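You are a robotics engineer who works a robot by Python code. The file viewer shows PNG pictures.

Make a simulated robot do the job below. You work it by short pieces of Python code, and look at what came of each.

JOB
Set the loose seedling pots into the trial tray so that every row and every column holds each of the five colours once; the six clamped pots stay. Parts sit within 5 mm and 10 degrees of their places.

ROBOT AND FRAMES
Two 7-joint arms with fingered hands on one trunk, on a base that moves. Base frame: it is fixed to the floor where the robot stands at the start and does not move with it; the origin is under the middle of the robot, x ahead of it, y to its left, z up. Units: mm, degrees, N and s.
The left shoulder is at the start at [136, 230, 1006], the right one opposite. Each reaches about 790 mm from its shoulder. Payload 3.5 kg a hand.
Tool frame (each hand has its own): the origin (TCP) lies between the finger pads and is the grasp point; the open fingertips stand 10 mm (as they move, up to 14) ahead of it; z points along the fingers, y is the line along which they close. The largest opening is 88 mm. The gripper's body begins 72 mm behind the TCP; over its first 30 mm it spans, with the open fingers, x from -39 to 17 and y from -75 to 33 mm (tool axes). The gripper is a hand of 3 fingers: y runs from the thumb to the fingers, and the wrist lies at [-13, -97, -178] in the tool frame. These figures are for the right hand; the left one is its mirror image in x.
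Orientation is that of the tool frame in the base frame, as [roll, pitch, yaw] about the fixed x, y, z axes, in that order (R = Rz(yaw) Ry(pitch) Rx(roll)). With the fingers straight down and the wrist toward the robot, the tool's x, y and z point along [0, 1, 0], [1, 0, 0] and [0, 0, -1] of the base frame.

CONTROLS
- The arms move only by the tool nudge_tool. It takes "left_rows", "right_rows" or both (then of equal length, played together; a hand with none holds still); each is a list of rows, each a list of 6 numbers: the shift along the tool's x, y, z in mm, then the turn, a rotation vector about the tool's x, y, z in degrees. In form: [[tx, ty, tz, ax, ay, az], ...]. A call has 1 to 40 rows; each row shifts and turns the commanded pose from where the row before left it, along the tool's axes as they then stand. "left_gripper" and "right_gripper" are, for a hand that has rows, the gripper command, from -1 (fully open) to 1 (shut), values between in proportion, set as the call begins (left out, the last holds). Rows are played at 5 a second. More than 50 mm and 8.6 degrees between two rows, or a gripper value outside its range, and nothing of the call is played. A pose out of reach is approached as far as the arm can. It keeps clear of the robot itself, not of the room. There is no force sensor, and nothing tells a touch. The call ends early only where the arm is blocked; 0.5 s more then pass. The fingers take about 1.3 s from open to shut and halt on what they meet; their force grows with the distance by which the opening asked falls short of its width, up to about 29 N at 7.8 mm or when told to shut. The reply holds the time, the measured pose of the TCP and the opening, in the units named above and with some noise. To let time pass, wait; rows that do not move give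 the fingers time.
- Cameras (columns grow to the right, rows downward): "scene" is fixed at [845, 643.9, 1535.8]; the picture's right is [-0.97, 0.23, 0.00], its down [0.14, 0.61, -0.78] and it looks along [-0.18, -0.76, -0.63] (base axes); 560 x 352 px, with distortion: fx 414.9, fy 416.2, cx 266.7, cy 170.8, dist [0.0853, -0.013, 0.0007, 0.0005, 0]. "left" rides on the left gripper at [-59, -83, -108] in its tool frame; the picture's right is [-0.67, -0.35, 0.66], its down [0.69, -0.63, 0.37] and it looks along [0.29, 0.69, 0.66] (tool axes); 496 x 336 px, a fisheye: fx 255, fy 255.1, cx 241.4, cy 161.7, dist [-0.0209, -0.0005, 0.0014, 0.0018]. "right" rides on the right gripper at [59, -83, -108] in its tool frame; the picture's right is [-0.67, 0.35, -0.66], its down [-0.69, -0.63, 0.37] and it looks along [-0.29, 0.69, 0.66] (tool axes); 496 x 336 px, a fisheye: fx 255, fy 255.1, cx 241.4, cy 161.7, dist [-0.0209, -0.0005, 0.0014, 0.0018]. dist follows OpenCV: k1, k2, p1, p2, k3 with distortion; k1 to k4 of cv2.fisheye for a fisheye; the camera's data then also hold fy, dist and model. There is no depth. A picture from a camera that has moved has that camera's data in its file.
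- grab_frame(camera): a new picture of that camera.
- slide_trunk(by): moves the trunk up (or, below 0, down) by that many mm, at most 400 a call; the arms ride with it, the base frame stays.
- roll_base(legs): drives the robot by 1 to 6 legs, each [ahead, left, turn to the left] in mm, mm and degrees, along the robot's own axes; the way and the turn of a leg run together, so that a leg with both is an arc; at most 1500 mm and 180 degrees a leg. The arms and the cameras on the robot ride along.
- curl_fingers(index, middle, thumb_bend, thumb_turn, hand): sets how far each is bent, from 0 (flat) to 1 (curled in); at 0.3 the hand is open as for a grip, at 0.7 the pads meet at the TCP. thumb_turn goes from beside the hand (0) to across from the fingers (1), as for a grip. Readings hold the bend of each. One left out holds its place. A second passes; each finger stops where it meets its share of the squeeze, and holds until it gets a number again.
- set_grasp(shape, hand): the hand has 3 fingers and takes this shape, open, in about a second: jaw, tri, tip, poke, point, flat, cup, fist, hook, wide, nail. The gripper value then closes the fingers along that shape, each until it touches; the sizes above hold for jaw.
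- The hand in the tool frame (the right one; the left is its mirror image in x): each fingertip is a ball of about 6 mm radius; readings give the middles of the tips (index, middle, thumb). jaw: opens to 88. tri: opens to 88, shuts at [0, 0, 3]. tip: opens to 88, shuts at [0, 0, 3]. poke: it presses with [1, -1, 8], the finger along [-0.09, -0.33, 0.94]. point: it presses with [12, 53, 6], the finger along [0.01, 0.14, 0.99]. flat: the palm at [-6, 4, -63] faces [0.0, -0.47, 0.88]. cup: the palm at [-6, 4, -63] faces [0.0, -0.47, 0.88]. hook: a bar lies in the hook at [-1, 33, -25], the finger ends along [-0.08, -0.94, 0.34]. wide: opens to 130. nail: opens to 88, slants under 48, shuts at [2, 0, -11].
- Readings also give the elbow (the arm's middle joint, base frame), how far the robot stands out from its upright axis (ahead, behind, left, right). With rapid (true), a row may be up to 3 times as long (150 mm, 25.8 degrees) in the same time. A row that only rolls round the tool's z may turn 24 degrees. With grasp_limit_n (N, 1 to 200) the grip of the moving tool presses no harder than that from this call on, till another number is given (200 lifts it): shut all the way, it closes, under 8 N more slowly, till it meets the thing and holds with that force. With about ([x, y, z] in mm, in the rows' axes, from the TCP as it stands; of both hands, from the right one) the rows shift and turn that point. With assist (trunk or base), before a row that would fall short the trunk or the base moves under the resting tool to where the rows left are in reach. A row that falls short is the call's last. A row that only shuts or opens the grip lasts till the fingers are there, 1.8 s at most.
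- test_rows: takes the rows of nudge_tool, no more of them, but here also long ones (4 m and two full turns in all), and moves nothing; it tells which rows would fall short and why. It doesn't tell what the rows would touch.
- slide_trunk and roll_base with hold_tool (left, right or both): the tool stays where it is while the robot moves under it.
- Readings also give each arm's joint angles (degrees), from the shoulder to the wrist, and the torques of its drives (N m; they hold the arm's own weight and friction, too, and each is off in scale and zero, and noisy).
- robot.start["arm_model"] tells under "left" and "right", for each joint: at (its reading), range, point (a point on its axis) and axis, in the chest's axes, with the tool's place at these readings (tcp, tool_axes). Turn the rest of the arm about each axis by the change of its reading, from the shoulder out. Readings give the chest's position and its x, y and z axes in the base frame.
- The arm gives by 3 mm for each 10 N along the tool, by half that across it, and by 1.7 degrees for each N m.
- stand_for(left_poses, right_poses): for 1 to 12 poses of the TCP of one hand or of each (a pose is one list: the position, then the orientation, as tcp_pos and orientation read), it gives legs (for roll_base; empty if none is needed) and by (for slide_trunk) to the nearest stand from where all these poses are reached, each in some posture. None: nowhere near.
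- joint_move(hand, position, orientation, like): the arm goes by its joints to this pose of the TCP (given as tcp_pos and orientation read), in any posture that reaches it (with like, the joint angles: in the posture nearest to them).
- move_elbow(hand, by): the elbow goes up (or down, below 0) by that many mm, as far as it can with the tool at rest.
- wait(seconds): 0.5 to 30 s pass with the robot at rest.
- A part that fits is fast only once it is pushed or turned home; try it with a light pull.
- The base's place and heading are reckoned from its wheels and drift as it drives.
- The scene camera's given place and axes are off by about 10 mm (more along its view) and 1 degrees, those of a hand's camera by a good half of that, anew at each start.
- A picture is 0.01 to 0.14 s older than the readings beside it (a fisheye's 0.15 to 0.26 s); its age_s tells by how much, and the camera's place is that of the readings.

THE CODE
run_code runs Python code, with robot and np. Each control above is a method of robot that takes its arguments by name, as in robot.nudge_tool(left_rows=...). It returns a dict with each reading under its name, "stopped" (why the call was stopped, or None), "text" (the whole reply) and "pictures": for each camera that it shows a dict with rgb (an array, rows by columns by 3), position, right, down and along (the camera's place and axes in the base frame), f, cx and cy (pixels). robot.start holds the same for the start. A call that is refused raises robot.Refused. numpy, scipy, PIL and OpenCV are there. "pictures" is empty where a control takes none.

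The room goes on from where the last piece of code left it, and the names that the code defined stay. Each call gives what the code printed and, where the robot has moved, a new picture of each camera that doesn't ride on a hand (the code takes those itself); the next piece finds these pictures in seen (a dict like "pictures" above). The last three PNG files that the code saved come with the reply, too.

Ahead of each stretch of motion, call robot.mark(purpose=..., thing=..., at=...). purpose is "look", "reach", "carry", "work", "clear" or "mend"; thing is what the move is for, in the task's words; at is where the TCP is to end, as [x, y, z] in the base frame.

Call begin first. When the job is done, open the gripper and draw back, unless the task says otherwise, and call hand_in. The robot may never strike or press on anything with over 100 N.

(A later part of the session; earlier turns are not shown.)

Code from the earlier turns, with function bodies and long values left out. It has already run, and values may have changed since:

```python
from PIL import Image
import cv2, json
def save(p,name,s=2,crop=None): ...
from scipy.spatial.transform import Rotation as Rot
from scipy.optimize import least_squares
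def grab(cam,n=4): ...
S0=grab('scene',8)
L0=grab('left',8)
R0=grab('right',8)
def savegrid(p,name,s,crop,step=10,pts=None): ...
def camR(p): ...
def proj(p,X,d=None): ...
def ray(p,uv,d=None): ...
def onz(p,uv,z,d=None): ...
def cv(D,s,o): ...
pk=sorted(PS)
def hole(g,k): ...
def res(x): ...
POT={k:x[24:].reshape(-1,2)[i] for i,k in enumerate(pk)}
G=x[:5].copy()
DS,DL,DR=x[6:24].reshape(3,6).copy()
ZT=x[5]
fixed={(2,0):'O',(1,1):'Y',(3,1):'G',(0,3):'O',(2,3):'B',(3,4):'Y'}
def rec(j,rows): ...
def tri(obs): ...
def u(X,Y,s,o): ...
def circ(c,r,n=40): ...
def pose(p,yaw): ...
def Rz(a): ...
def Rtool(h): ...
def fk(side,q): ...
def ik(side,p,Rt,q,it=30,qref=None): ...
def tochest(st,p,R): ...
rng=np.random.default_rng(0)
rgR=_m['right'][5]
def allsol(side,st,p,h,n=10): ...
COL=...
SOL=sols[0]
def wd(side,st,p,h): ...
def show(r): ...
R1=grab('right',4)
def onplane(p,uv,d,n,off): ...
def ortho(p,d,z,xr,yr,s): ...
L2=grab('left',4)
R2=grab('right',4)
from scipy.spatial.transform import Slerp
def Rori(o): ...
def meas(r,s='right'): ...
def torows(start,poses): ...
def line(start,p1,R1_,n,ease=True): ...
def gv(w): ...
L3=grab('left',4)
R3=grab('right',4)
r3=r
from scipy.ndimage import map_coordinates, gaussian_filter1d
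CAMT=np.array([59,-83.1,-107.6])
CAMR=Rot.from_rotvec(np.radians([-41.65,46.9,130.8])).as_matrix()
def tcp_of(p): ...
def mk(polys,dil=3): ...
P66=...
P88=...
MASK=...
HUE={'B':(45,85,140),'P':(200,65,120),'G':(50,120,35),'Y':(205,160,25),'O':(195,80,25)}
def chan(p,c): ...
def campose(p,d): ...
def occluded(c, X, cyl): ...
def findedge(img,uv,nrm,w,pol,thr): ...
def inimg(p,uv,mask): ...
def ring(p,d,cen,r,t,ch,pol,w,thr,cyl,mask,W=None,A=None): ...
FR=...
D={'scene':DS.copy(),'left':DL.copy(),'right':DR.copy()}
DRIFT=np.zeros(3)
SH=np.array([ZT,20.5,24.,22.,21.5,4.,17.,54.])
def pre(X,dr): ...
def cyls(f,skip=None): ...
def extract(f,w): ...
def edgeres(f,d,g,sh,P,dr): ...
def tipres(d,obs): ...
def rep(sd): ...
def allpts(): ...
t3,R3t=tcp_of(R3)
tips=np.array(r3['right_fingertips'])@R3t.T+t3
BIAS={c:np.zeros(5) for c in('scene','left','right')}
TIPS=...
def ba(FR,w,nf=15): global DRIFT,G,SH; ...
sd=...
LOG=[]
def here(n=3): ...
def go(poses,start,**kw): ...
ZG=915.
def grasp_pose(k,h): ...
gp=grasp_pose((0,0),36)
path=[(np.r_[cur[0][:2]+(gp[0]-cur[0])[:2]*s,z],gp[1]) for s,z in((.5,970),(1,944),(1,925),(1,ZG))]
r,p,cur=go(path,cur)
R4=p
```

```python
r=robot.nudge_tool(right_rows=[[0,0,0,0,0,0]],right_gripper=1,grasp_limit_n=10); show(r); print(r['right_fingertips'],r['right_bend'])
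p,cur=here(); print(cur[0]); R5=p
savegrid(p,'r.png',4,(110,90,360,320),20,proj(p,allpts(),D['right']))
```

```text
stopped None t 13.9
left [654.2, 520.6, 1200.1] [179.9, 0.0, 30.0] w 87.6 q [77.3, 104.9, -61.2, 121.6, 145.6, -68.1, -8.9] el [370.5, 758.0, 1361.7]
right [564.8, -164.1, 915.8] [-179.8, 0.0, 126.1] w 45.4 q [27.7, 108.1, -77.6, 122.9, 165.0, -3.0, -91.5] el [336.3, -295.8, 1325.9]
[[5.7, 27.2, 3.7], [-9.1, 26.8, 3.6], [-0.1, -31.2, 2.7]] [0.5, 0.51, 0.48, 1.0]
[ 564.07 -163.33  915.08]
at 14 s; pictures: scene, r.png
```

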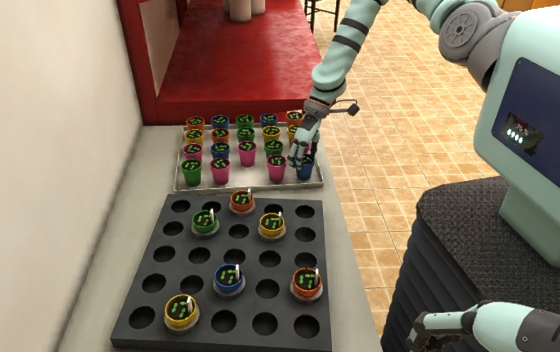

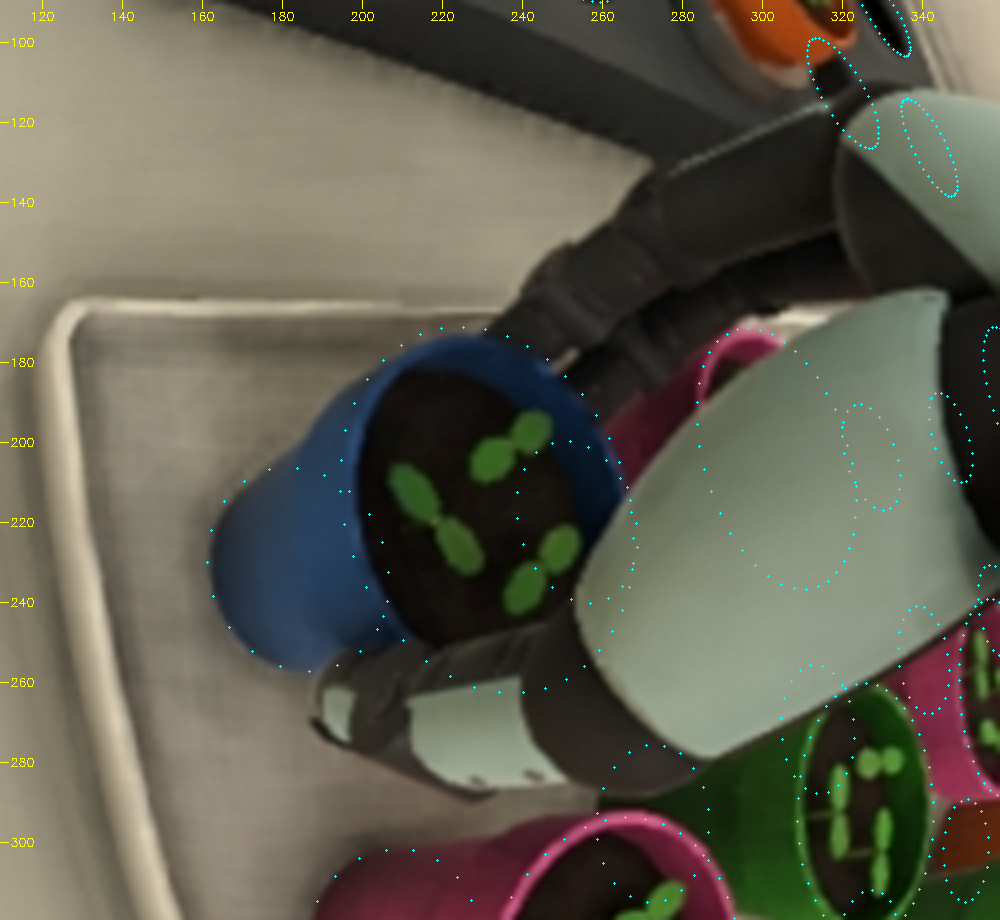

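```python
P46=(np.array([(490,335),(545,260),(650,165),(850,105),(930,85),(1000,100),(1000,680),(860,680),(710,765),(600,800),(470,805),(305,725),(315,675),(350,645),(560,615),(585,550),(625,495),(600,430),(560,375)])+.5)/4+[110,90]
MASK['right',46]=mk([P46,np.array([(340,112),(390,123),(467,190),(496,157),(496,336),(406,336),(362,243),(325,260)])],2)
def tiltR(a): return Rot.from_rotvec(np.radians([a[0],a[1],0])).as_matrix()
def fitpot(p,col,cen,A,mask,cyl=[],ws=(6,3,2,1.5),d=None,prior=(8,8,4,6,6)):
    """cen: top centre (world), A: rotation (z = pot's up). Returns the fitted ones."""
    d=D['right'] if d is None else d; c=campose(p,d)[0]; x=np.zeros(5); B=BIAS['right']
    for w in ws:
        cc=cen+x[:3]; AA=tiltR(x[3:])@A; v=AA.T@(c-cc); a0=np.arctan2(v[1],v[0]); E=[]
        for ty,dz,r_,tt,ch,pol in((1,0,SH[2],a0+np.pi+np.radians(np.linspace(-95,95,36)),col,-1),(2,0,SH[3],a0+np.radians(np.linspace(-75,75,30)),'V',1),(4,SH[7],SH[6],a0+np.radians(np.linspace(-80,80,30)),col,-1)):
            t,m,n=ring(p,d,cc-AA[:,2]*dz,r_,tt,ch,pol,w,2.5,cyl,mask,None,AA)
            E+=[(r_*np.cos(a),r_*np.sin(a),-dz,*b,*e,B[ty],ty) for a,b,e in zip(t,m,n)]
        E=np.array(E)
        def rs(x): return ((proj(p,cen+x[:3]+E[:,:3]@(tiltR(x[3:])@A).T,d)-E[:,3:5])*E[:,5:7]).sum(1)-E[:,7]
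        def fun(x):
            r_=rs(x)/max(.4,w/5); return np.r_[np.sign(r_)*np.sqrt(np.log1p(r_**2)),x/np.array(prior)]
        x=least_squares(fun,x).x
    return cen+x[:3],tiltR(x[3:])@A,dict(n=[int((E[:,8]==t).sum()) for t in(1,2,4)],med=round(float(np.median(np.abs(rs(x)))),2),pts=E[:,3:5])
def held(p,col,c0_=(-1.5,-1.5,-4.8),**kw):
    t,R=tcp_of(p); c,A,inf=fitpot(p,col,t+R@np.array(c0_),R@np.diag([1,-1,-1.]),MASK['right',46],**kw)
    up=R.T@A[:,2]; return R.T@(c-t),up,inf,c,A
def tdeg(A): return np.degrees(A[:2,2]).round(1)
o=held(R5,'B'); print(o[0],tdeg(o[4]),o[2]['n'],o[2]['med'],o[3])
c,A,inf=fitpot(R4,'B',np.r_[POT[0,0],SH[0]],np.eye(3),MASK['right',66]); print(c,tdeg(A),inf['n'],inf['med'])
LAB=[hole(G,k)[:2] for k in fixed]
def segd(a,b,q):
    t=np.clip((q-a)@(b-a)/max((b-a)@(b-a),1e-6),0,1); return np.linalg.norm(a+t*(b-a)-q)
def arch(start,goal,ztop,rad0=30,rad1=30,v0=14,v1=12,vmax=45,acc=13,rmax=8.3):
    p0,Ra=start;p1,Rb=goal; dxy=np.r_[(p1-p0)[:2],0]; L=np.linalg.norm(dxy); e=dxy/L
    a=np.r_[p0[:2],ztop]; b=np.r_[p1[:2],ztop]; t=np.linspace(0,1,40)[:,None]
    def bez(x,y,z): return (1-t)**2*x+2*t*(1-t)*y+t*t*z
    h0=min(2*rad0,L/2);h1=min(2*rad1,L/2)
    C=np.vstack([p0,bez(a-[0,0,min(rad0,ztop-p0[2])],a,a+e*h0),bez(b-e*h1,b,b-[0,0,min(rad1,ztop-p1[2])]),p1])
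    s=np.r_[0,np.cumsum(np.linalg.norm(np.diff(C,axis=0),axis=1)+1e-9)]
    ss=np.linspace(0,s[-1],600); C=np.c_[[np.interp(ss,s,C[:,i]) for i in range(3)]].T
    pr=np.clip((C-p0)@e/L,0,1); ang=np.degrees(Rot.from_matrix(Ra.T@Rb).magnitude())
    v=np.minimum(vmax,np.minimum(np.sqrt(v0**2+2*acc*ss),np.sqrt(v1**2+2*acc*(ss[-1]-ss))))
    v=np.minimum(v,rmax/np.maximum(np.abs(np.gradient(pr,ss))*ang,1e-6))
    T=np.r_[0,np.cumsum(np.diff(ss)/(.5*(v[1:]+v[:-1])))]; n=int(np.ceil(T[-1])); tt=np.linspace(0,T[-1],n+1)[1:]
    sl=Slerp([0,1],Rot.from_matrix([Ra,Rb]))
    out=[(np.array([np.interp(q,T,C[:,i]) for i in range(3)]),sl(float(np.clip(np.interp(q,T,pr),0,1))).as_matrix()) for q in tt]
    out[-1]=(p1,Rb); return out
def place_pose(hk,h,off,up,ztop):
    # tool pose that sets the held pot upright with its top centre over the hole
    R=Rtool(h); a=R@up; ax=np.cross(a,[0,0,1]); R=Rot.from_rotvec(ax).as_matrix()@R
    return np.r_[hole(G,hk)[:2],ztop]-R@off,R
ZHOV=G[2]+SH[7]+10
cur=tcp_of(R5); goal=place_pose((0,1),28,o[0],np.array([0,0,-1.]),ZHOV)
path=arch(cur,goal,1003); print(np.array([q[0] for q in path]).round())
print(robot.test_rows(right_rows=torows(cur,path)+[[0,0,33,0,0,0]])['text'])
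savegrid(R5,'r.png',6,(140,150,300,300),20,o[2]['pts'])
```

```text
[-2.35 -0.86 -2.49] [ 0.4 -0.1] [5, 20, 28] 0.07 [ 564.76 -165.73  917.57]
[ 565.03 -164.96  917.81] [ 0.2 -0.3] [8, 22, 30] 0.07
[[ 564. -163.  934.]
 [ 564. -163.  963.]
 [ 569. -148.  996.]
 [ 580. -109. 1003.]
 [ 592.  -69. 1003.]
 [ 604.  -29. 1003.]
 [ 615.   11. 1003.]
 [ 626.   46.  993.]
 [ 629.   56.  968.]
 [ 629.   56.  951.]]
right hand would fall short: row 9, 10, 11 (row 9: joint 1, 2 at its end (1 is at the shoulder); short by 21.0 mm and 0.0 degrees; another posture of the arm reaches the last pose; with assist the robot looks for a place from which the rows are in reach)
right fingertips at the last pose, as now bent (base frame): [[650.0, 72.0, 914.0], [657.0, 60.0, 915.0], [601.0, 41.0, 915.0]]
at 14 s; pictures: scene, r.png
```

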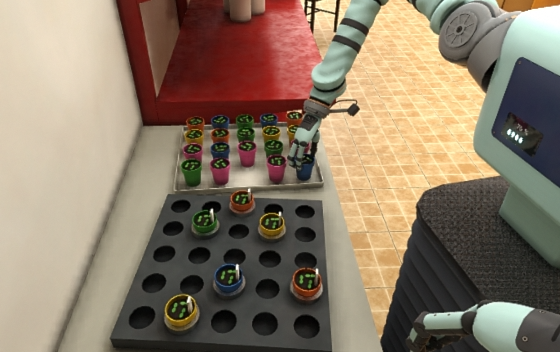

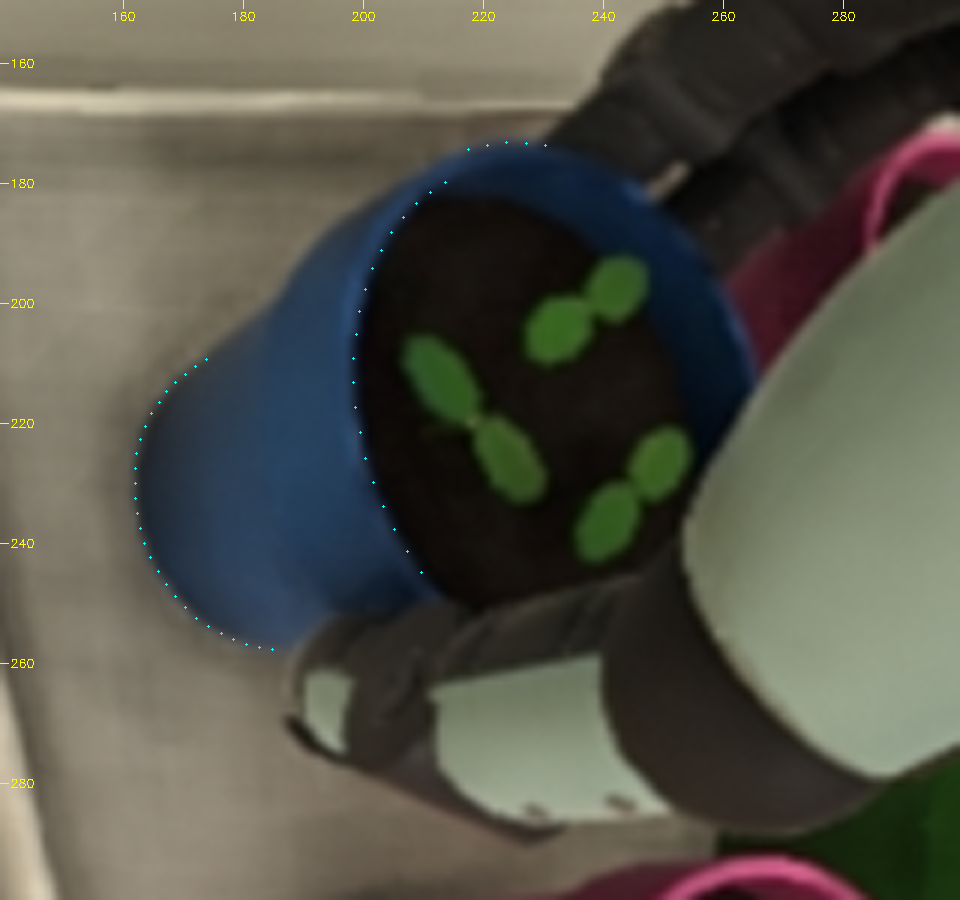

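```python
def tst(start,poses,extra=[]):
    rows=torows(start,poses)+extra
    t=robot.test_rows(right_rows=rows)['text'].split('\n')[0]; return 'ok' if t.startswith('every') else t[28:190]
off=np.array([-1.5,-1.5,-4.8]); upv=np.array([0,0,-1.])
for hk in [(0,1),(1,2),(3,0)]:
    for h in (73,28,-17,-62):
        goal=place_pose(hk,h,off,upv,ZHOV); path=arch(cur,goal,1003)
        print(hk,h,len(path),tst(cur,path,[[0,0,33,0,0,0]]))
def chest(r): return np.array(r['chest axes']).T,np.array(r['chest position'])
CH=chest(r)
def manifold(p,h,n=60,CH_=None):
    C,c=CH_ or CH; out=[]
    for k in range(n):
        q0=rng.uniform(rgR[:,0],rgR[:,1]); q0[3]=100
        q,e,pts=ik('right',C.T@(p-c),C.T@Rtool(h),q0,50)
        if e<1: out.append(np.r_[q,C@pts[3]+c,min((q-rgR[:,0]).min(),(rgR[:,1]-q).min())])
    out=np.array(out).reshape(-1,11); return out[np.argsort(out[:,9])]
np.set_printoptions(precision=0)
for pp,h in ((np.r_[POT[0,0],915],36),(hole(G,(0,1))+[0,0,27],28),(hole(G,(0,1))+[0,0,27],-62)):
    m=manifold(pp,h,100); print(pp,h); print(m[m[:,5]<0][::2])
np.set_printoptions(precision=2)
```

```text
(0, 1) 73 10 ok
(0, 1) 28 10  row 9, 10, 11 (row 9: joint 1, 2 at its end (1 is at the shoulder); short by 23.0 mm and 0.0 degrees; another posture of the arm reaches the last pose; with assi
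(0, 1) -17 11  row 9, 10, 11, 12 (row 9: joint 1, 2, 4 at its end (1 is at the shoulder); short by 35.0 mm and 8.0 degrees; another posture of the arm reaches the last pose; wi
(0, 1) -62 16  row 8, 9, 10, 11, 12, 13, 14, 15, 16, 17 (row 8: joint 1, 4 at its end (1 is at the shoulder); short by 13.0 mm and 5.0 degrees; another posture of the arm reach
(1, 2) 73 12 ok
(1, 2) 28 12 ok
(1, 2) -17 12  row 8, 9, 10, 11, 12, 13 (row 8: joint 1, 2 at its end (1 is at the shoulder); short by 15.0 mm and 2.0 degrees; another posture of the arm reaches the last pose
(1, 2) -62 16  row 12, 13, 14, 15 (row 12: joint 7 at its end (1 is at the shoulder); short by 12.0 mm and 4.0 degrees; another posture of the arm reaches the last pose; with a
(3, 0) 73 11 ok
(3, 0) 28 11 ok
(3, 0) -17 11  row 9, 10, 11, 12 (row 9: joint 1, 2 at its end (1 is at the shoulder); short by 36.0 mm and 7.0 degrees; another posture of the arm reaches the last pose; with 
(3, 0) -62 16 ok
[ 564. -165.  915.] 36
[[   5.    3.   53.  121.  108. -155.    0.  336.  -35.  955.    9.]
 [   7.    1.   55.  121.  111. -162.    4.  348.  -26.  955.    2.]
 [   7.    1.   55.  121.  111. -162.    4.  348.  -26.  955.    2.]
 [  -1.    7.   47.  121.  103. -142.   -4.  308.  -59.  957.   22.]
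 [  82.   10.  136.  121.   -0. -136. -109.  618.    6. 1194.   11.]
 [  90.   20.  144.  120.  -20. -117. -128.  625.  -29. 1248.    3.]
 [ -18.  105.  -27.  120.  124.   -7.  -48.  317. -295. 1311.   24.]
 [  -9.  106.  -38.  120.  133.   -6.  -58.  323. -294. 1316.   24.]
 [ 168.  116.  143.  115.  132.   -7.  -62.  322. -289. 1317.    2.]
 [  23.  108.  -72.  122.  162.   -4.  -88.  334. -292. 1324.    2.]
 [  66.  107. -118.  121. -162.   -4. -125.  343. -290. 1331.    2.]
 [  66.  107. -118.  121. -162.   -4. -125.  343. -290. 1331.    2.]
 [  66.  107. -118.  121. -162.   -4. -125.  343. -290. 1331.    2.]
 [  78.  107. -131.  121. -150.   -5. -138.  347. -289. 1334.   14.]]
[629.  54. 917.] 28
[[  -4.    0.   -0.  132.   54. -112.   14.  300.   -1.  951.   12.]
 [  -3.   10.   -5.  132.   56. -108.   21.  302.  -50.  956.   12.]
 [  -2.  -21.   12.  132.   47. -119.   -4.  314.  103.  969.    2.]
 [  -2.   23.  -12.  132.   57. -100.   30.  313. -112.  973.   12.]
 [   8.   50.  -30.  133.   54.  -82.   50.  363. -218. 1053.   11.]
 [  13.   56.  -36.  133.   52.  -77.   55.  380. -234. 1078.   11.]
 [  19.   61.  -44.  133.   50.  -72.   61.  399. -248. 1107.   11.]
 [  23.   65.  -50.  133.   48.  -69.   65.  412. -253. 1126.   11.]
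 [  28.   67.  -55.  134.   46.  -67.   68.  423. -257. 1142.   10.]
 [  45.   72.  -77.  134.   39.  -60.   81.  461. -257. 1195.   10.]]
[629.  54. 917.] -62
[[   6.   -1.  -25.  122.   28. -159.  136.  349.   19.  955.    5.]
 [   1.  -11.  -20.  121.    2. -139.  111.  327.   69.  960.   12.]
 [   0.  -15.  -18.  121.   -4. -133.  105.  321.   85.  964.    8.]
 [  -2.  -21.  -15.  121.  -15. -123.   94.  312.  116.  974.    2.]
 [  -2.  -21.  -15.  121.  -15. -124.   95.  312.  116.  974.    2.]
 [  -2.  -21.  -15.  121.  -15. -124.   95.  312.  116.  974.    2.]
 [  -2.  -21.  -15.  121.  -15. -124.   95.  312.  116.  974.    2.]
 [  54.   44.  -78.  124.  112. -162. -139.  548. -150. 1134.    2.]
 [  54.   44.  -78.  124.  112. -162. -139.  549. -150. 1134.    2.]
 [  76.   45. -101.  124.  100. -128. -151.  594. -124. 1220.   20.]]
at 14 s; pictures: scene
```

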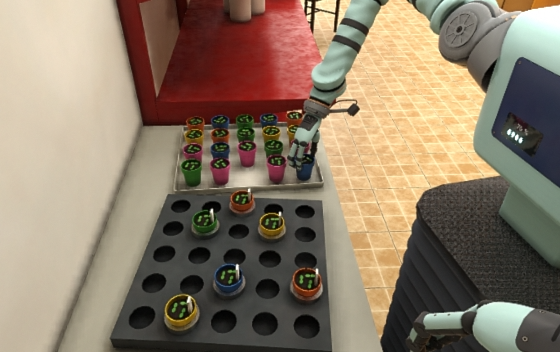

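```python
TH=(np.array([(283,665),(305,625),(345,607),(440,598),(480,607),(640,575),(685,540),(705,478),(760,380),(860,270),(960,180),(960,900),(283,900)])+.5)/6+[140,150]
MASK['right',46]=mk([TH,np.array([(300,180),(330,160),(320,135),(330,110),(390,123),(467,190),(496,157),(496,336),(300,336)])],2)
# radii from the standing pot whose place is known
o=held(R5,'B',prior=(8,8,4,6,6)); print(o[0],tdeg(o[4]),o[2]['n'],o[2]['med'],o[3])
hk=(1,2); goal=place_pose(hk,28,off,upv,ZHOV); path=arch(cur,goal,1015)
robot.mark(purpose='carry',thing='blue seedling pot',at=[*map(float,hole(G,hk)[:2]),917])
r,p,cur=go(path,cur); R6=p
o=held(p,'B'); print(o[0],tdeg(o[4]),o[2]['n'],o[2]['med'],o[3],hole(G,hk))
savegrid(p,'r.png',3,(0,0,496,336),20,np.vstack([o[2]['pts'],proj(p,allpts(),D['right'])]))
```

```text
[-2.1  -1.36 -3.36] [ 0.2 -0.1] [19, 20, 28] 0.1 [ 564.21 -165.82  918.44]
t 17.6 stop None n 12 at [714.8 101.3 948.9] err [-1.9 -0.7 -0.2] [0.07 0.11 0.05] w 41.5 q [ 36.  50. -46. 120.  60. -81.  61.] el [ 486. -199. 1105.]
[-2.26 -0.73 -4.07] [ 1.5 -1.2] [19, 20, 28] 0.11 [715.19  98.98 952.96] [716.01 100.03 889.72]
at 18 s; pictures: scene, r.png
```

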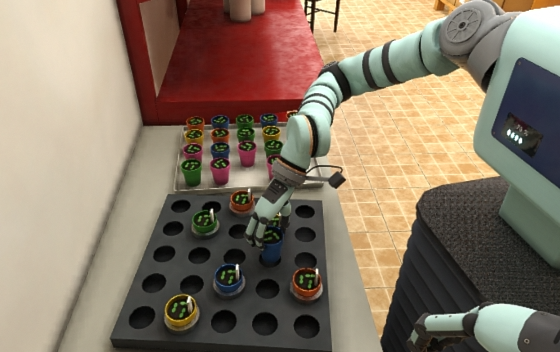

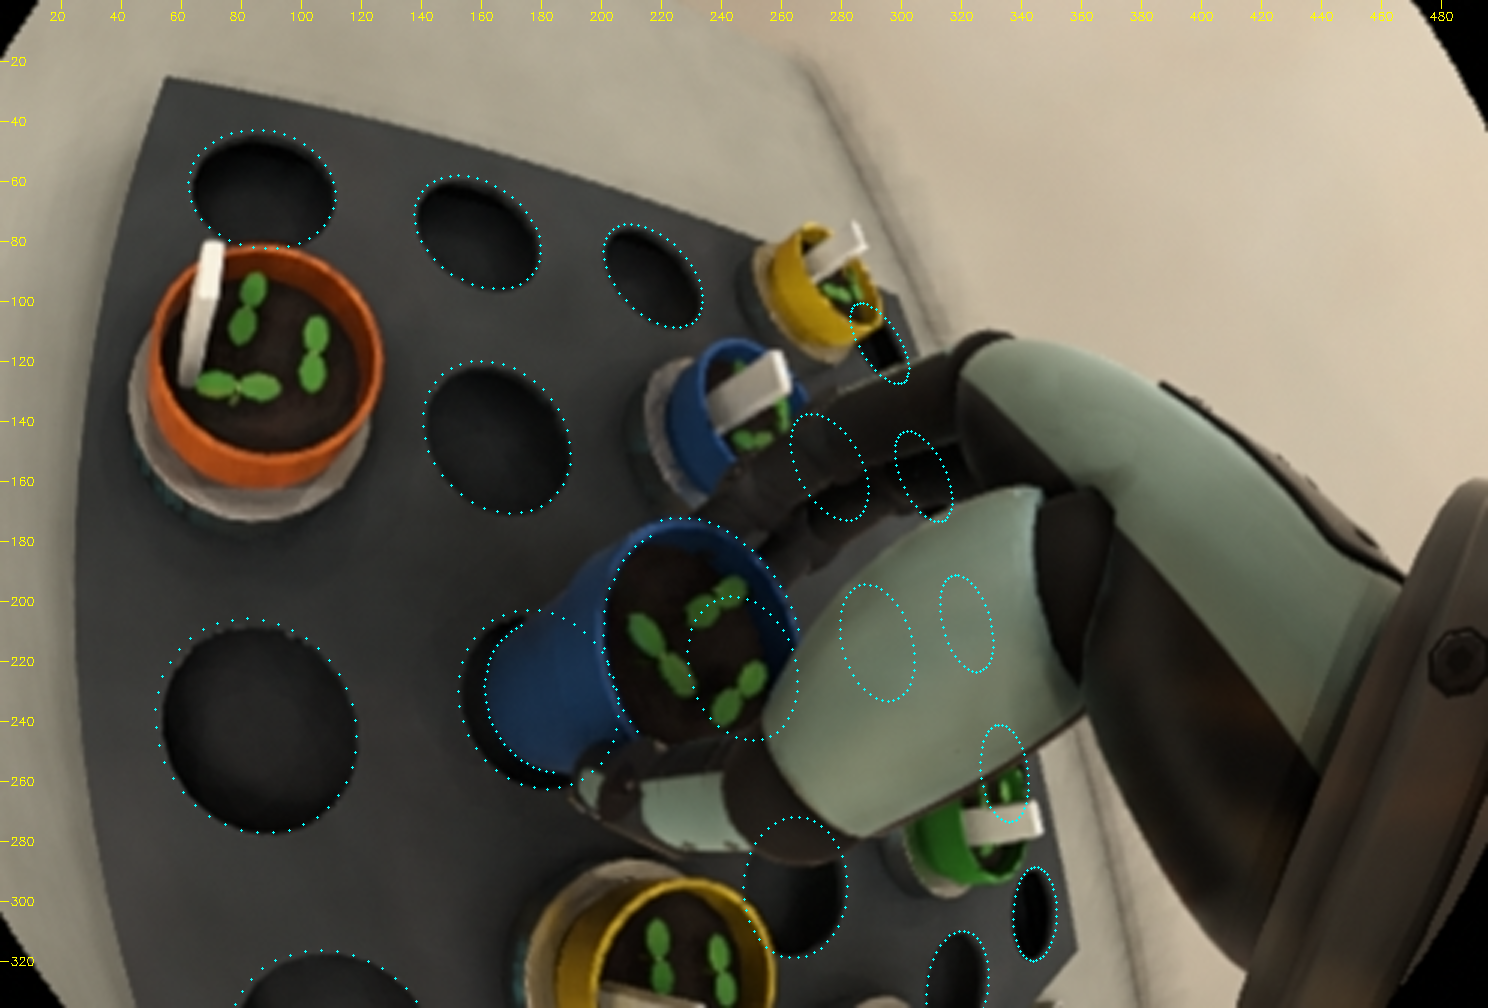

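```python
print(r['right_fingertips'],r['right_bend'])
HELDM=mk([P46,np.array([(340,112),(390,123),(467,190),(496,157),(496,336),(406,336),(362,243),(325,260)]),np.array([(158,230),(170,206),(205,175),(230,168),(270,210),(250,260),(185,262),(165,250)])],4)
FR.append(dict(p=R4,cam='right',pre=0,mask=MASK['right',66],e=np.zeros(6),pots=set(pk),filled=set()))
FR.append(dict(p=R6,cam='right',pre=0,mask=HELDM,e=np.zeros(6),pots=set(),filled=set()))
for w in(3,2): sd=ba(FR,w)
rep(sd); print(BIAS['right'],tipres(D['right'],TIPS))
def fitrim(frs,k,col,z0=None):
    """top centre of a seated pot from its rim in several frames"""
    cen=hole(G,k)+[0,0,31.5]; x=np.zeros(3)
    for w in(4,2,1.5):
        Es=[]
        for f in frs:
            p=f['p']; d=D[f['cam']]+f['e']; W=(lambda X:pre(X,DRIFT)) if f['pre'] else (lambda X:X); c=campose(p,d)[0]; a0=np.arctan2(*(c-cen)[1::-1]); E=[]
            cy=[q for q in cyls(f) if np.hypot(q[0]-cen[0],q[1]-cen[1])>20]
            for ty,r_,tt,ch,pol in((1,SH[2],a0+np.pi+np.radians(np.linspace(-90,90,24)),col,-1),(2,SH[3],a0+np.radians(np.linspace(-75,75,20)),'V',1)):
                t,m,n=ring(p,d,cen+x,r_,tt,ch,pol,w,3,cy,f['mask'],W)
                E+=[(r_*np.cos(a),r_*np.sin(a),0,*b,*e,BIAS[f['cam']][ty]) for a,b,e in zip(t,m,n)]
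            if E: Es.append((p,d,W,np.array(E)))
        if not Es: return None
        def fun(x):
            r_=np.concatenate([((proj(p,W(cen+x+E[:,:3]),d)-E[:,3:5])*E[:,5:7]).sum(1)-E[:,7] for p,d,W,E in Es])/.4
            return np.r_[np.sign(r_)*np.sqrt(np.log1p(r_**2)),x/8]
        x=least_squares(fun,x).x
    return cen+x-np.r_[hole(G,k)[:2],0]
for k in fixed: print(k,fitrim(FR,k,fixed[k]))
print(held(R6,'B',d=D['right']+FR[-1]['e'])[3],held(R5,'B')[3],POT[0,0],hole(G,hk))
```

```text
[[6.1, 25.6, 3.5], [-10.1, 26.2, 4.3], [0.1, -29.2, 2.2]] [0.51, 0.51, 0.51, 1.0]
G [782.5   79.47 889.96 -16.99  69.77] [0.47 0.34 0.82 0.06 0.05] 
SH [919.91  22.02  24.89  23.1   22.     4.    18.11  54.32] 
drift [ 0.64  0.81 -0.03] 
 {'scene': array([-5.43,  3.88, 18.85,  1.7 ,  0.05,  0.01]), 'left': array([-3.66,  0.24, -2.35, -0.48,  0.45,  0.5 ]), 'right': array([ 3.93, -1.6 ,  8.58,  0.01,  0.09, -0.3 ])} [0.41 0.46 0.84 0.05 0.04 0.04]
scene 830 0.31 [-0.01  0.01  0.01  0.    0.    0.  ]
left 637 0.33 [-0.01 -0.31  0.1   0.05  0.01  0.02]
right 586 0.44 [ 0.18 -0.29 -0.33  0.1   0.05  0.07]
right 940 0.39 [-0.01  0.12 -0.3   0.04 -0.1  -0.06]
left 272 0.21 [ 0.12  0.3  -0.06 -0.04  0.02  0.02]
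right 699 0.31 [ 0.02  0.25  0.41 -0.08  0.07 -0.  ]
left 521 0.33 [-0.13  0.   -0.04 -0.01 -0.03 -0.04]
right 467 0.46 [-0.25  0.37  0.9   0.02 -0.01  0.08]
right 304 0.34 [-0.02  0.03 -0.42 -0.1  -0.05 -0.11]
right 173 0.36 [ 0.07 -0.46 -0.28  0.02  0.04  0.02]
[ 0.32 -0.56  0.39 -0.    0.57] [-0.39  0.57 -0.15 -0.71  0.71 -0.28]
(2, 0) [ -0.19  -0.03 922.01]
(1, 1) [ -0.08   0.   921.97]
(3, 1) [ -0.15  -0.05 921.98]
(0, 3) [ -0.06  -0.27 921.98]
(2, 3) [ -0.21  -0.09 922.18]
(3, 4) [ -0.03  -0.16 921.69]
[714.4   99.74 954.33] [ 563.36 -165.54  919.35] [ 563.13 -164.97] [715.78  99.85 889.96]
at 18 s; pictures: none, as the robot has not moved
```

```python
ZSEAT=922.0
def framefix(p,filled,pots=set(),mask=HELDM):
    """small pose correction of one picture from the free holes it shows"""
    f=dict(p=p,cam='right',pre=0,mask=mask,e=np.zeros(6),pots=set(pots),filled=set(filled)); P=np.array([POT[k] for k in pk])
    for w in(3,2):
        extract(f,w); f['E']=f['E'][f['E'][:,0]!=3]
        if len(f['E'])<10: return f
        def fun(e):
            r_=(edgeres(f,D['right']+e,G,SH,P,DRIFT)-BIAS['right'][f['E'][:,0].astype(int)])/.35
            return np.r_[np.sign(r_)*np.sqrt(np.log1p(r_**2))*.7,e/np.array([1,1,1,.1,.1,.1])]
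        f['e']=least_squares(fun,f['e']).x
    return f
def insert(p,cur,hk,col,filled):
    f=framefix(p,filled); d=D['right']+f['e']
    o=held(p,col,d=d,prior=(6,6,2,6,6)); c,A=o[3],o[4]
    print(' pot off',o[0].round(1),'tilt',tdeg(A),o[2]['n'],o[2]['med'],'top-hole',(c-hole(G,hk)).round(1),'fix',f['e'].round(2),len(f['E']))
    assert np.linalg.norm((c-hole(G,hk))[:2])<7 and np.abs(tdeg(A)).max()<8 and o[2]['med']<.4 and abs(o[0][2]+4.9)<3.5
    dR=Rot.from_rotvec(.8*np.cross(A[:,2],[0,0,1])).as_matrix()
    R=dR@cur[1]; g=np.r_[hole(G,hk)[:2],ZSEAT+.3]-dR@(c-cur[0]); dz=cur[0][2]-g[2]
    return [(g+[0,0,dz*s],R) for s in(.8,.42,.12,0)]
FILLED=set(); LOOSE=set(pk)-{(0,0)}
path=insert(p,cur,hk,'B',FILLED)
r,p,cur=go(path,cur)
f=framefix(p,FILLED|{hk}); o=held(p,'B',d=D['right']+f['e'],ws=(3,2,1.5)); print(o[0],tdeg(o[4]),o[2]['n'],o[3]-hole(G,hk))
savegrid(p,'r.png',4,(110,90,360,320),20,o[2]['pts'])
```

```text
pot off [-1.2 -1.1 -5.5] tilt [ 1.4 -1. ] [19, 20, 29] 0.1 top-hole [-1.4 -0.1 64.4] fix [ 0.04 -0.55 -0.32 -0.    0.05  0.02] 173
t 18.7 stop None n 4 at [716.6 101.2 917.3] err [ 0.3 -0.1  0.5] [-0.16 -0.15  0.03] w 42.1 q [ 33.  48. -48. 117.  53. -76.  59.] el [ 474. -195. 1084.]
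[-4.27  1.14 -1.8 ] [-3.   1.1] [19, 20, 4] [ 3.79 -1.81 29.29]
at 19 s; pictures: scene, r.png
```

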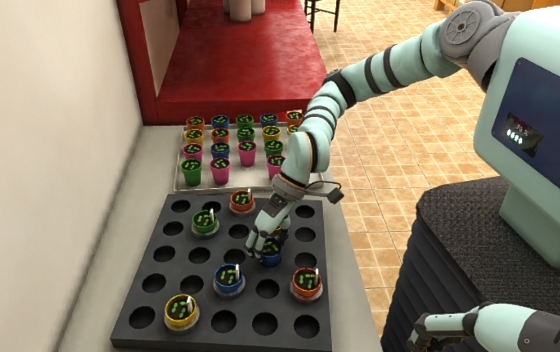

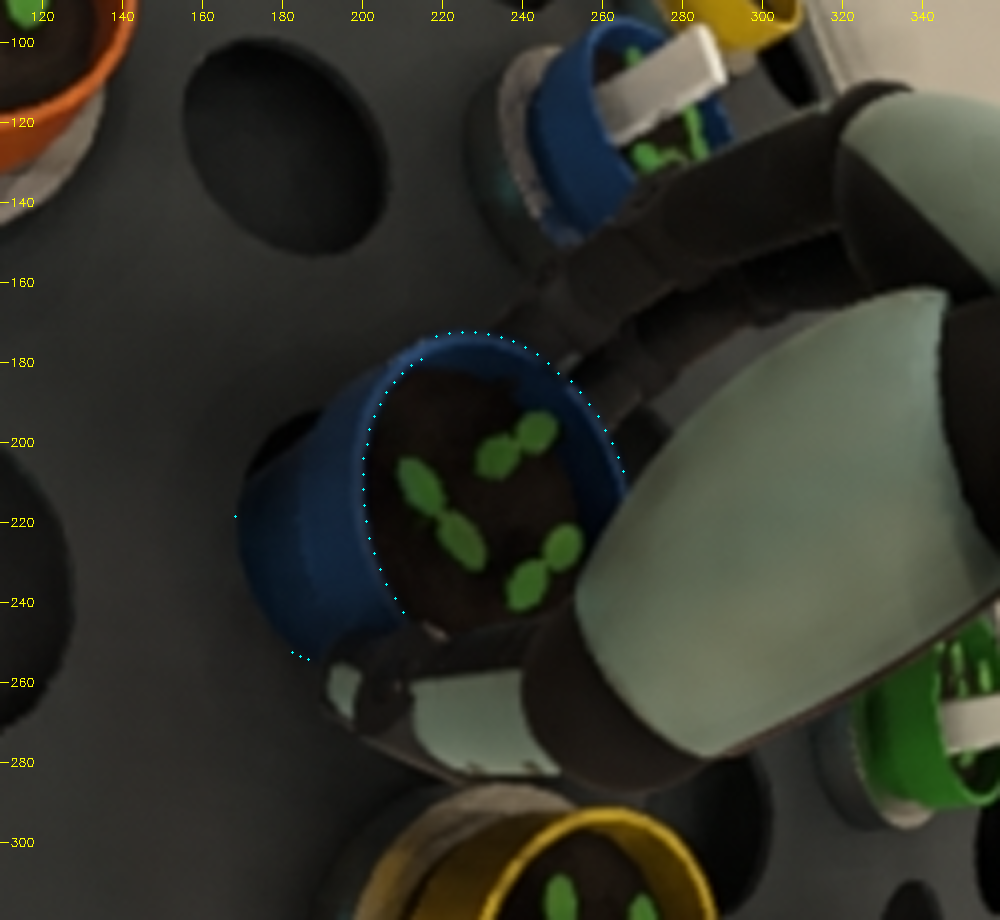

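```python
def release(cur,thing):
    robot.mark(purpose='clear',thing=thing,at=[float(cur[0][0]),float(cur[0][1]),980.])
    r=robot.nudge_tool(right_rows=[[0,0,0,0,0,0]],right_gripper=gv(66))
    p,cur=here(); print(' released w',r['right_width'],r['stopped']); return r,p,cur
r,p,cur=release(cur,'blue seedling pot'); FILLED.add(hk)
f=framefix(p,FILLED); print('seat',fitrim([dict(f,mask=MASK['right',46])],hk,'B'))
savegrid(p,'r.png',3,(110,90,360,320),20)
def ztop_for(a,b,loaded):
    near=min(segd(a[:2],b[:2],q+[-12,4]) for q in LAB)
    if loaded: return 1016. if near<62 else 992.
    return 985. if near<75 else 965.
def plan(cur,k,hk,hp,hh):
    gp=grasp_pose(k,hp); p1=arch(cur,gp,ztop_for(cur[0],gp[0],0),rad0=25,rad1=25,v1=10)
    goal=place_pose(hk,hh,off,upv,ZHOV); p2=arch(gp,goal,ztop_for(gp[0],goal[0],1),rad0=22,rad1=30)
    return p1,p2
def options(cur,k,hk,hps=(36,-54),hhs=(28,-62)):
    for hp in hps:
        for hh in hhs:
            p1,p2=plan(cur,k,hk,hp,hh)
            print(k,hk,hp,hh,len(p1),len(p2),tst(cur,(p1+p2)[-38:],[[0,0,33,0,0,0],[0,0,-65,0,0,0]]))
off=np.array([-1.3,-1.2,-5.2])
options(cur,(1,0),(1,0)); options(cur,(0,1),(0,4),hhs=(28,)); options(cur,(0,2),(0,0)); options(cur,(1,3),(0,1),hps=(-54,))
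```

```text
released w 66.3 None
seat [  0.53  -1.37 921.8 ]
(1, 0) (1, 0) 36 28 11 9 ok
(1, 0) (1, 0) 36 -62 11 17 ok
(1, 0) (1, 0) -54 28 14 15 ok
(1, 0) (1, 0) -54 -62 14 9 ok
(0, 1) (0, 4) 36 28 13 17 ok
(0, 1) (0, 4) -54 28 15 17  row 21, 22, 25, 26, 27, 28, 29, 30, 31, 32, 33, 34 (row 21: joint 1, 4 at its end (1 is at the shoulder); short by 22.0 mm and 4.0 degrees; another posture of th
(0, 2) (0, 0) 36 28 15 11 ok
(0, 2) (0, 0) 36 -62 15 16  row 25, 28, 29, 30, 31, 32, 33 (row 25: joint 4 at its end (1 is at the shoulder); short by 17.0 mm and 5.0 degrees; another posture of the arm reaches the last 
(0, 2) (0, 0) -54 28 15 14 ok
(0, 2) (0, 0) -54 -62 15 11 ok
(1, 3) (0, 1) -54 28 16 15 ok
(1, 3) (0, 1) -54 -62 16 15  row 27, 28, 29, 30, 33 (row 27: the arm would meet the robot's body; short by 21.0 mm and 0.0 degrees; another posture of the arm reaches the last pose; with ass
at 20 s; pictures: scene, r.png
```

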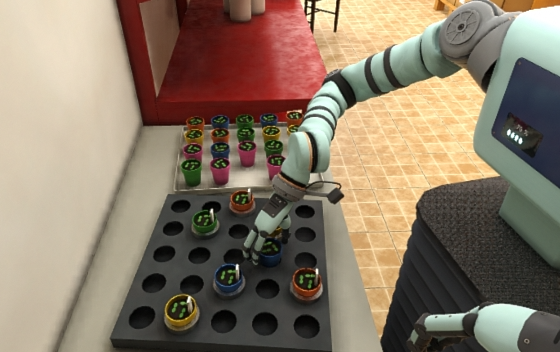

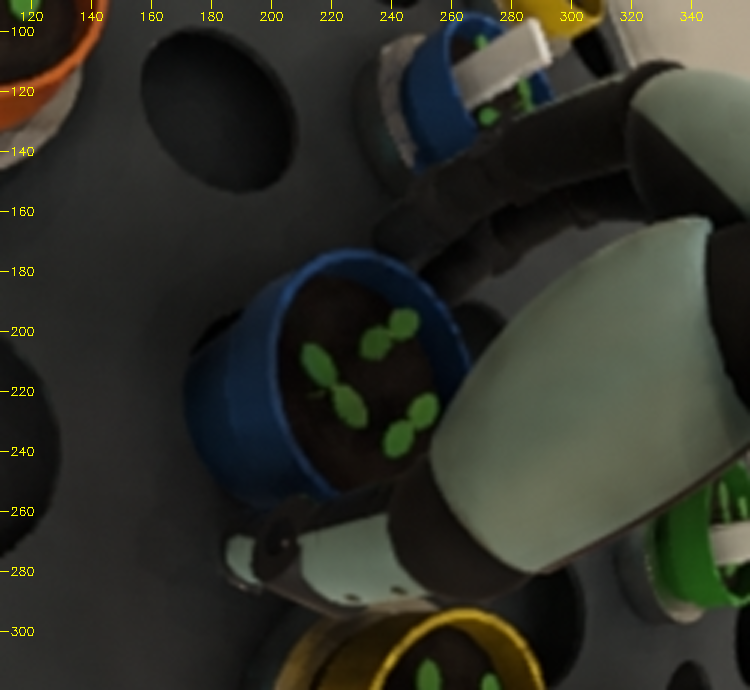

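```python
NAME={'B':'blue','P':'pink','G':'green','Y':'yellow','O':'orange'}
def ztop_for(a,b,loaded):
    near=min(segd(a[:2],b[:2],q+[-12,4]) for q in LAB)
    if loaded: return 1016. if near<62 else 994.
    return 990. if near<80 else 978.
SEAT={}; SHOTS=[]
def crop(p,pts=None):
    im=cv2.resize(np.ascontiguousarray(p['rgb'][110:320,120:330]),None,fx=2,fy=2,interpolation=cv2.INTER_CUBIC)
    if pts is not None:
        for q in pts: cv2.circle(im,(int((q[0]-120+.5)*2),int((q[1]-110+.5)*2)),0,(0,255,255),-1)
    return im
def sheet(name='c.png',n=4):
    ims=SHOTS[:]; SHOTS.clear()
    if not ims: return
    while len(ims)%n: ims.append(np.zeros_like(ims[0]))
    Image.fromarray(np.vstack([np.hstack(ims[i:i+n]) for i in range(0,len(ims),n)])).save(name)
def okmove(r,cur,goal,tol=4):
    assert r['stopped'] is None and np.linalg.norm(cur[0]-goal[0])<tol and np.degrees(Rot.from_matrix(cur[1]@goal[1].T).magnitude())<2,'move fell short'
def reach(k,hk,hp,hh):
    global r,p,cur
    col=COL[k]; assert SOL[hk[1]][hk[0]]==col and k in LOOSE and hk not in FILLED
    p1,p2=plan(cur,k,hk,hp,hh); t=tst(cur,(p1+p2)[-38:],[[0,0,33,0,0,0],[0,0,-65,0,0,0]]); assert t=='ok',t
    robot.mark(purpose='reach',thing=NAME[col]+' seedling pot',at=[float(v) for v in p1[-1][0]])
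    r,p,cur=go(p1,cur); okmove(r,cur,p1[-1])
def grip(k):
    global r,p,cur
    col=COL[k]
    c,A,inf=fitpot(p,col,np.r_[POT[k],SH[0]],np.eye(3),MASK['right',46],ws=(4,2,1.5),prior=(5,5,1,3,3)); o=cur[1].T@(c-cur[0])
    print(' before grip',o.round(1),tdeg(A),inf['n'],inf['med']); SHOTS.append(crop(p,inf['pts']))
    assert abs(o[0]+1.5)<3.5 and abs(o[1])<4 and inf['med']<.5
    r=robot.nudge_tool(right_rows=[[0,0,0,0,0,0]],right_gripper=1,grasp_limit_n=10); p,cur=here()
    o=held(p,col,prior=(6,6,2,6,6)); print(' gripped w',r['right_width'],o[0].round(1),tdeg(o[4]),o[2]['med']); SHOTS.append(crop(p,o[2]['pts']))
    assert 38<r['right_width']<51 and np.abs(tdeg(o[4])).max()<6
    LOOSE.discard(k); return o
def carry(k,hk,hh,o):
    global r,p,cur
    goal=place_pose(hk,hh,o[0],upv,ZHOV); path=arch(cur,goal,ztop_for(cur[0],goal[0],1),rad0=22,rad1=30)
    t=tst(cur,path,[[0,0,33,0,0,0]]); assert t=='ok',t
    robot.mark(purpose='carry',thing=NAME[COL[k]]+' seedling pot',at=[float(goal[0][0]),float(goal[0][1]),917.])
    r,p,cur=go(path,cur); SHOTS.append(crop(p)); okmove(r,cur,goal)
def setin(k,hk):
    global r,p,cur
    col=COL[k]; path=insert(p,cur,hk,col,FILLED)
    r,p,cur=go(path,cur); okmove(r,cur,path[-1],2.5)
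    f=framefix(p,FILLED|{hk}); s=fitrim([dict(f,mask=MASK['right',46])],hk,col); print(' in hole',s.round(1))
    assert np.linalg.norm(s[:2])<5 and s[2]<926.5
    r,p,cur=release(cur,NAME[col]+' seedling pot'); FILLED.add(hk)
    f=framefix(p,FILLED); s=fitrim([dict(f,mask=MASK['right',46])],hk,col); SEAT[hk]=s; print(' seat',s.round(1)); SHOTS.append(crop(p))
    assert np.linalg.norm(s[:2])<4.5 and abs(s[2]-922)<3
def cycle(k,hk,hp,hh):
    print('==',COL[k],k,'->',hk)
    reach(k,hk,hp,hh); o=grip(k); carry(k,hk,hh,o); setin(k,hk)
try: cycle((1,0),(1,0),36,28)
finally: sheet()
```

```text
== P (1, 0) -> (1, 0)
t 22.9 stop None n 11 at [ 632.6 -174.3  915. ] err [ 1.2 -0.4 -0. ] [ 0.03 -0.03  0.1 ] w 65.6 q [ -6.  90. -24. 110. 107. -29. -24.] el [ 320. -304. 1244.]
 before grip [-1.8  1.  -5.6] [-0.  -0.1] [19, 22, 27] 0.07
 gripped w 42.7 [-1.8  0.4 -5.4] [ 0.4 -0.3] 0.05
t 27.5 stop None n 9 at [674.  -31.5 948.3] err [ 0.2  0.6 -0.2] [0.09 0.21 0.16] w 42.5 q [ 15.  72. -29. 126.  68. -61.  41.] el [ 380. -280. 1156.]
 pot off [-1.4 -2.5 -7.8] tilt [ 1.1 -1. ] [19, 20, 28] 0.09 top-hole [-2.4 -0.3 66.2] fix [ 0.24  0.21 -2.38 -0.04  0.03  0.07] 250
t 28.8 stop None n 4 at [675.6 -31.5 916. ] err [-1.  -0.2  1.6] [ 0.09 -0.17 -0.33] w 42.5 q [ 13.  68. -31. 122.  61. -59.  39.] el [ 373. -271. 1131.]
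 in hole [  1.2   0.9 922.1]
 released w 66.3 None
 seat [  1.2   0.7 922.3]
at 30 s; pictures: scene, c.png
```

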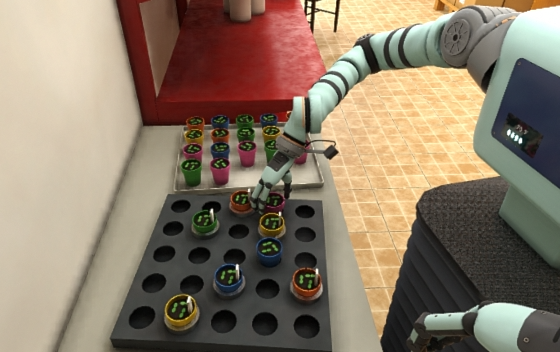

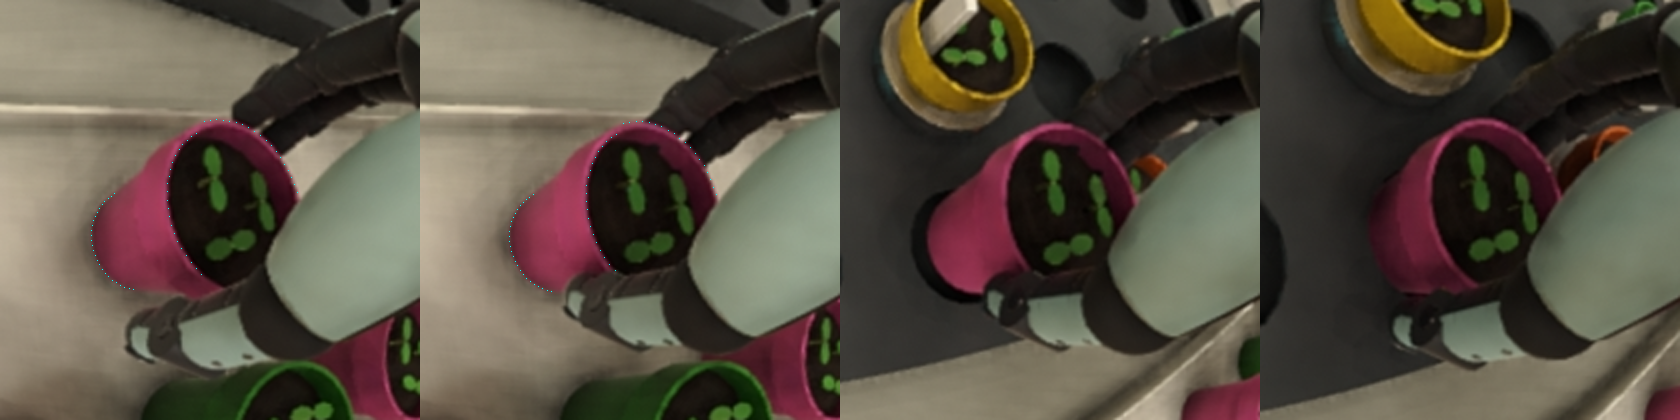

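```python
FR.append(dict(p=LOG[-2][1],cam='right',pre=0,mask=HELDM,e=np.zeros(6),pots=set(),filled={(1,2)}))
FR.append(dict(p=LOG[-3][1],cam='right',pre=0,mask=MASK['right',66],e=np.zeros(6),pots=set(pk)-{(0,0)},filled={(1,2)}))
for w in(3,2): sd=ba(FR,w)
rep(sd); print([fitrim(FR,k,fixed[k]).round(1) for k in fixed])
ZSEAT=float(np.mean([fitrim(FR,k,fixed[k])[2] for k in fixed])); ZG=SH[0]-4.9; ZHOV=G[2]+SH[7]+10
GRIP={}
_grip=grip
def grip(k):
    o=_grip(k); GRIP['z']=cur[0][2]; GRIP['off']=o[0]; return o
def insert(p,cur,hk,col,filled):
    f=framefix(p,filled); d=D['right']+f['e']
    o0=held(p,col,prior=(6,6,2,6,6)); slip=o0[0][2]-GRIP['off'][2]
    o=held(p,col,d=d,prior=(6,6,2,6,6)); c,A=o[3].copy(),o[4]
    zk=cur[0][2]+SH[0]-GRIP['z']-slip
    print(' pot off',o0[0].round(1),'tilt',tdeg(A),o[2]['n'],o[2]['med'],'top-hole',(c-hole(G,hk)).round(1),'zk-zv',round(zk-c[2],1),'fix',f['e'].round(1),len(f['E']))
    assert np.linalg.norm((c-hole(G,hk))[:2])<7 and np.abs(tdeg(A)).max()<8 and o[2]['med']<.4 and abs(slip)<3.5 and abs(zk-c[2])<4
    c[2]=.7*zk+.3*c[2]
    dR=Rot.from_rotvec(.8*np.cross(A[:,2],[0,0,1])).as_matrix()
    R=dR@cur[1]; g=np.r_[hole(G,hk)[:2],ZSEAT+.3]-dR@(c-cur[0]); dz=cur[0][2]-g[2]
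    return [(g+[0,0,dz*s],R) for s in(.8,.42,.12,0)]
try: cycle((0,1),(0,4),36,28)
finally: sheet()
```

```text
G [782.97  79.88 889.9  -16.9   69.78] [0.45 0.33 0.8  0.05 0.05] 
SH [919.94  21.99  24.91  23.15  22.     4.    18.06  54.64] 
drift [ 0.01  1.12 -0.05] 
 {'scene': array([-4.58,  4.37, 18.2 ,  1.7 ,  0.  , -0.04]), 'left': array([-3.8 ,  0.48, -2.39, -0.52,  0.42,  0.45]), 'right': array([ 3.93, -1.54,  8.29,  0.06,  0.08, -0.33])} [0.41 0.45 0.83 0.04 0.03 0.04]
scene 830 0.29 [-0.01  0.01  0.01  0.    0.   -0.  ]
left 637 0.32 [-0.04 -0.26  0.01  0.05  0.01  0.03]
right 586 0.44 [ 0.2  -0.3  -0.28  0.09  0.04  0.07]
right 938 0.37 [ 0.01  0.11 -0.28  0.04 -0.1  -0.06]
left 272 0.19 [ 0.05  0.26  0.07 -0.05 -0.    0.01]
right 700 0.3 [ 0.01  0.13  0.56 -0.05  0.08 -0.01]
left 520 0.32 [-0.04  0.   -0.09 -0.01 -0.01 -0.04]
right 469 0.44 [ 0.14  0.31  1.41  0.   -0.01  0.06]
right 304 0.32 [ 0.38 -0.03  0.05 -0.12 -0.06 -0.12]
right 173 0.34 [ 0.14 -0.67  0.24  0.04  0.04  0.01]
right 249 0.39 [ 0.33  0.1  -1.34  0.01  0.04  0.05]
right 273 0.37 [-1.24  0.38 -0.38 -0.02 -0.05 -0.  ]
[array([ -0.2,  -0.1, 922. ]), array([ -0.2,  -0.1, 921.9]), array([ -0.2,  -0.1, 921.9]), array([ -0.1,  -0.3, 922. ]), array([ -0.2,  -0.1, 922.1]), array([  0. ,  -0.2, 921.6])]
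== P (0, 1) -> (0, 4)
t 32.9 stop None n 10 at [ 553.1 -233.   914.5] err [ 0.2  0.1 -0.5] [-0.15  0.15  0.23] w 66.6 q [-33.  61.  20. 109. 109. -65. -31.] el [ 200. -265. 1140.]
 before grip [-2.1 -0.6 -4.5] [-0.   0.2] [19, 21, 27] 0.08
 gripped w 43.5 [-2.2 -0.6 -5. ] [0.1 0. ] 0.07
t 38.9 stop None n 17 at [689.4 256.  950.7] err [-0.1 -0.2  1.2] [ 0.02 -0.02  0.01] w 41.6 q [ 47.  26. -58. 113.  54. -99.  82.] el [ 548.  -76. 1068.]
 pot off [-3.  -1.2 -5.4] tilt [0.3 0. ] [18, 20, 27] 0.08 top-hole [ 0.2  0.4 66.8] zk-zv -0.3 fix [-0.1 -1.5  0.   0.1 -0.  -0. ] 88
t 40.0 stop None n 4 at [689.6 255.8 917.9] err [0.4 0.2 1.4] [ 0.28 -0.17  0.02] w 41.6 q [ 44.  26. -61. 110.  48. -92.  79.] el [ 531.  -79. 1057.]
 in hole [  0.2  -2.3 925.5]
 released w 66.6 None
 seat [ -0.6  -0.9 922.7]
at 41 s; pictures: scene, c.png
```

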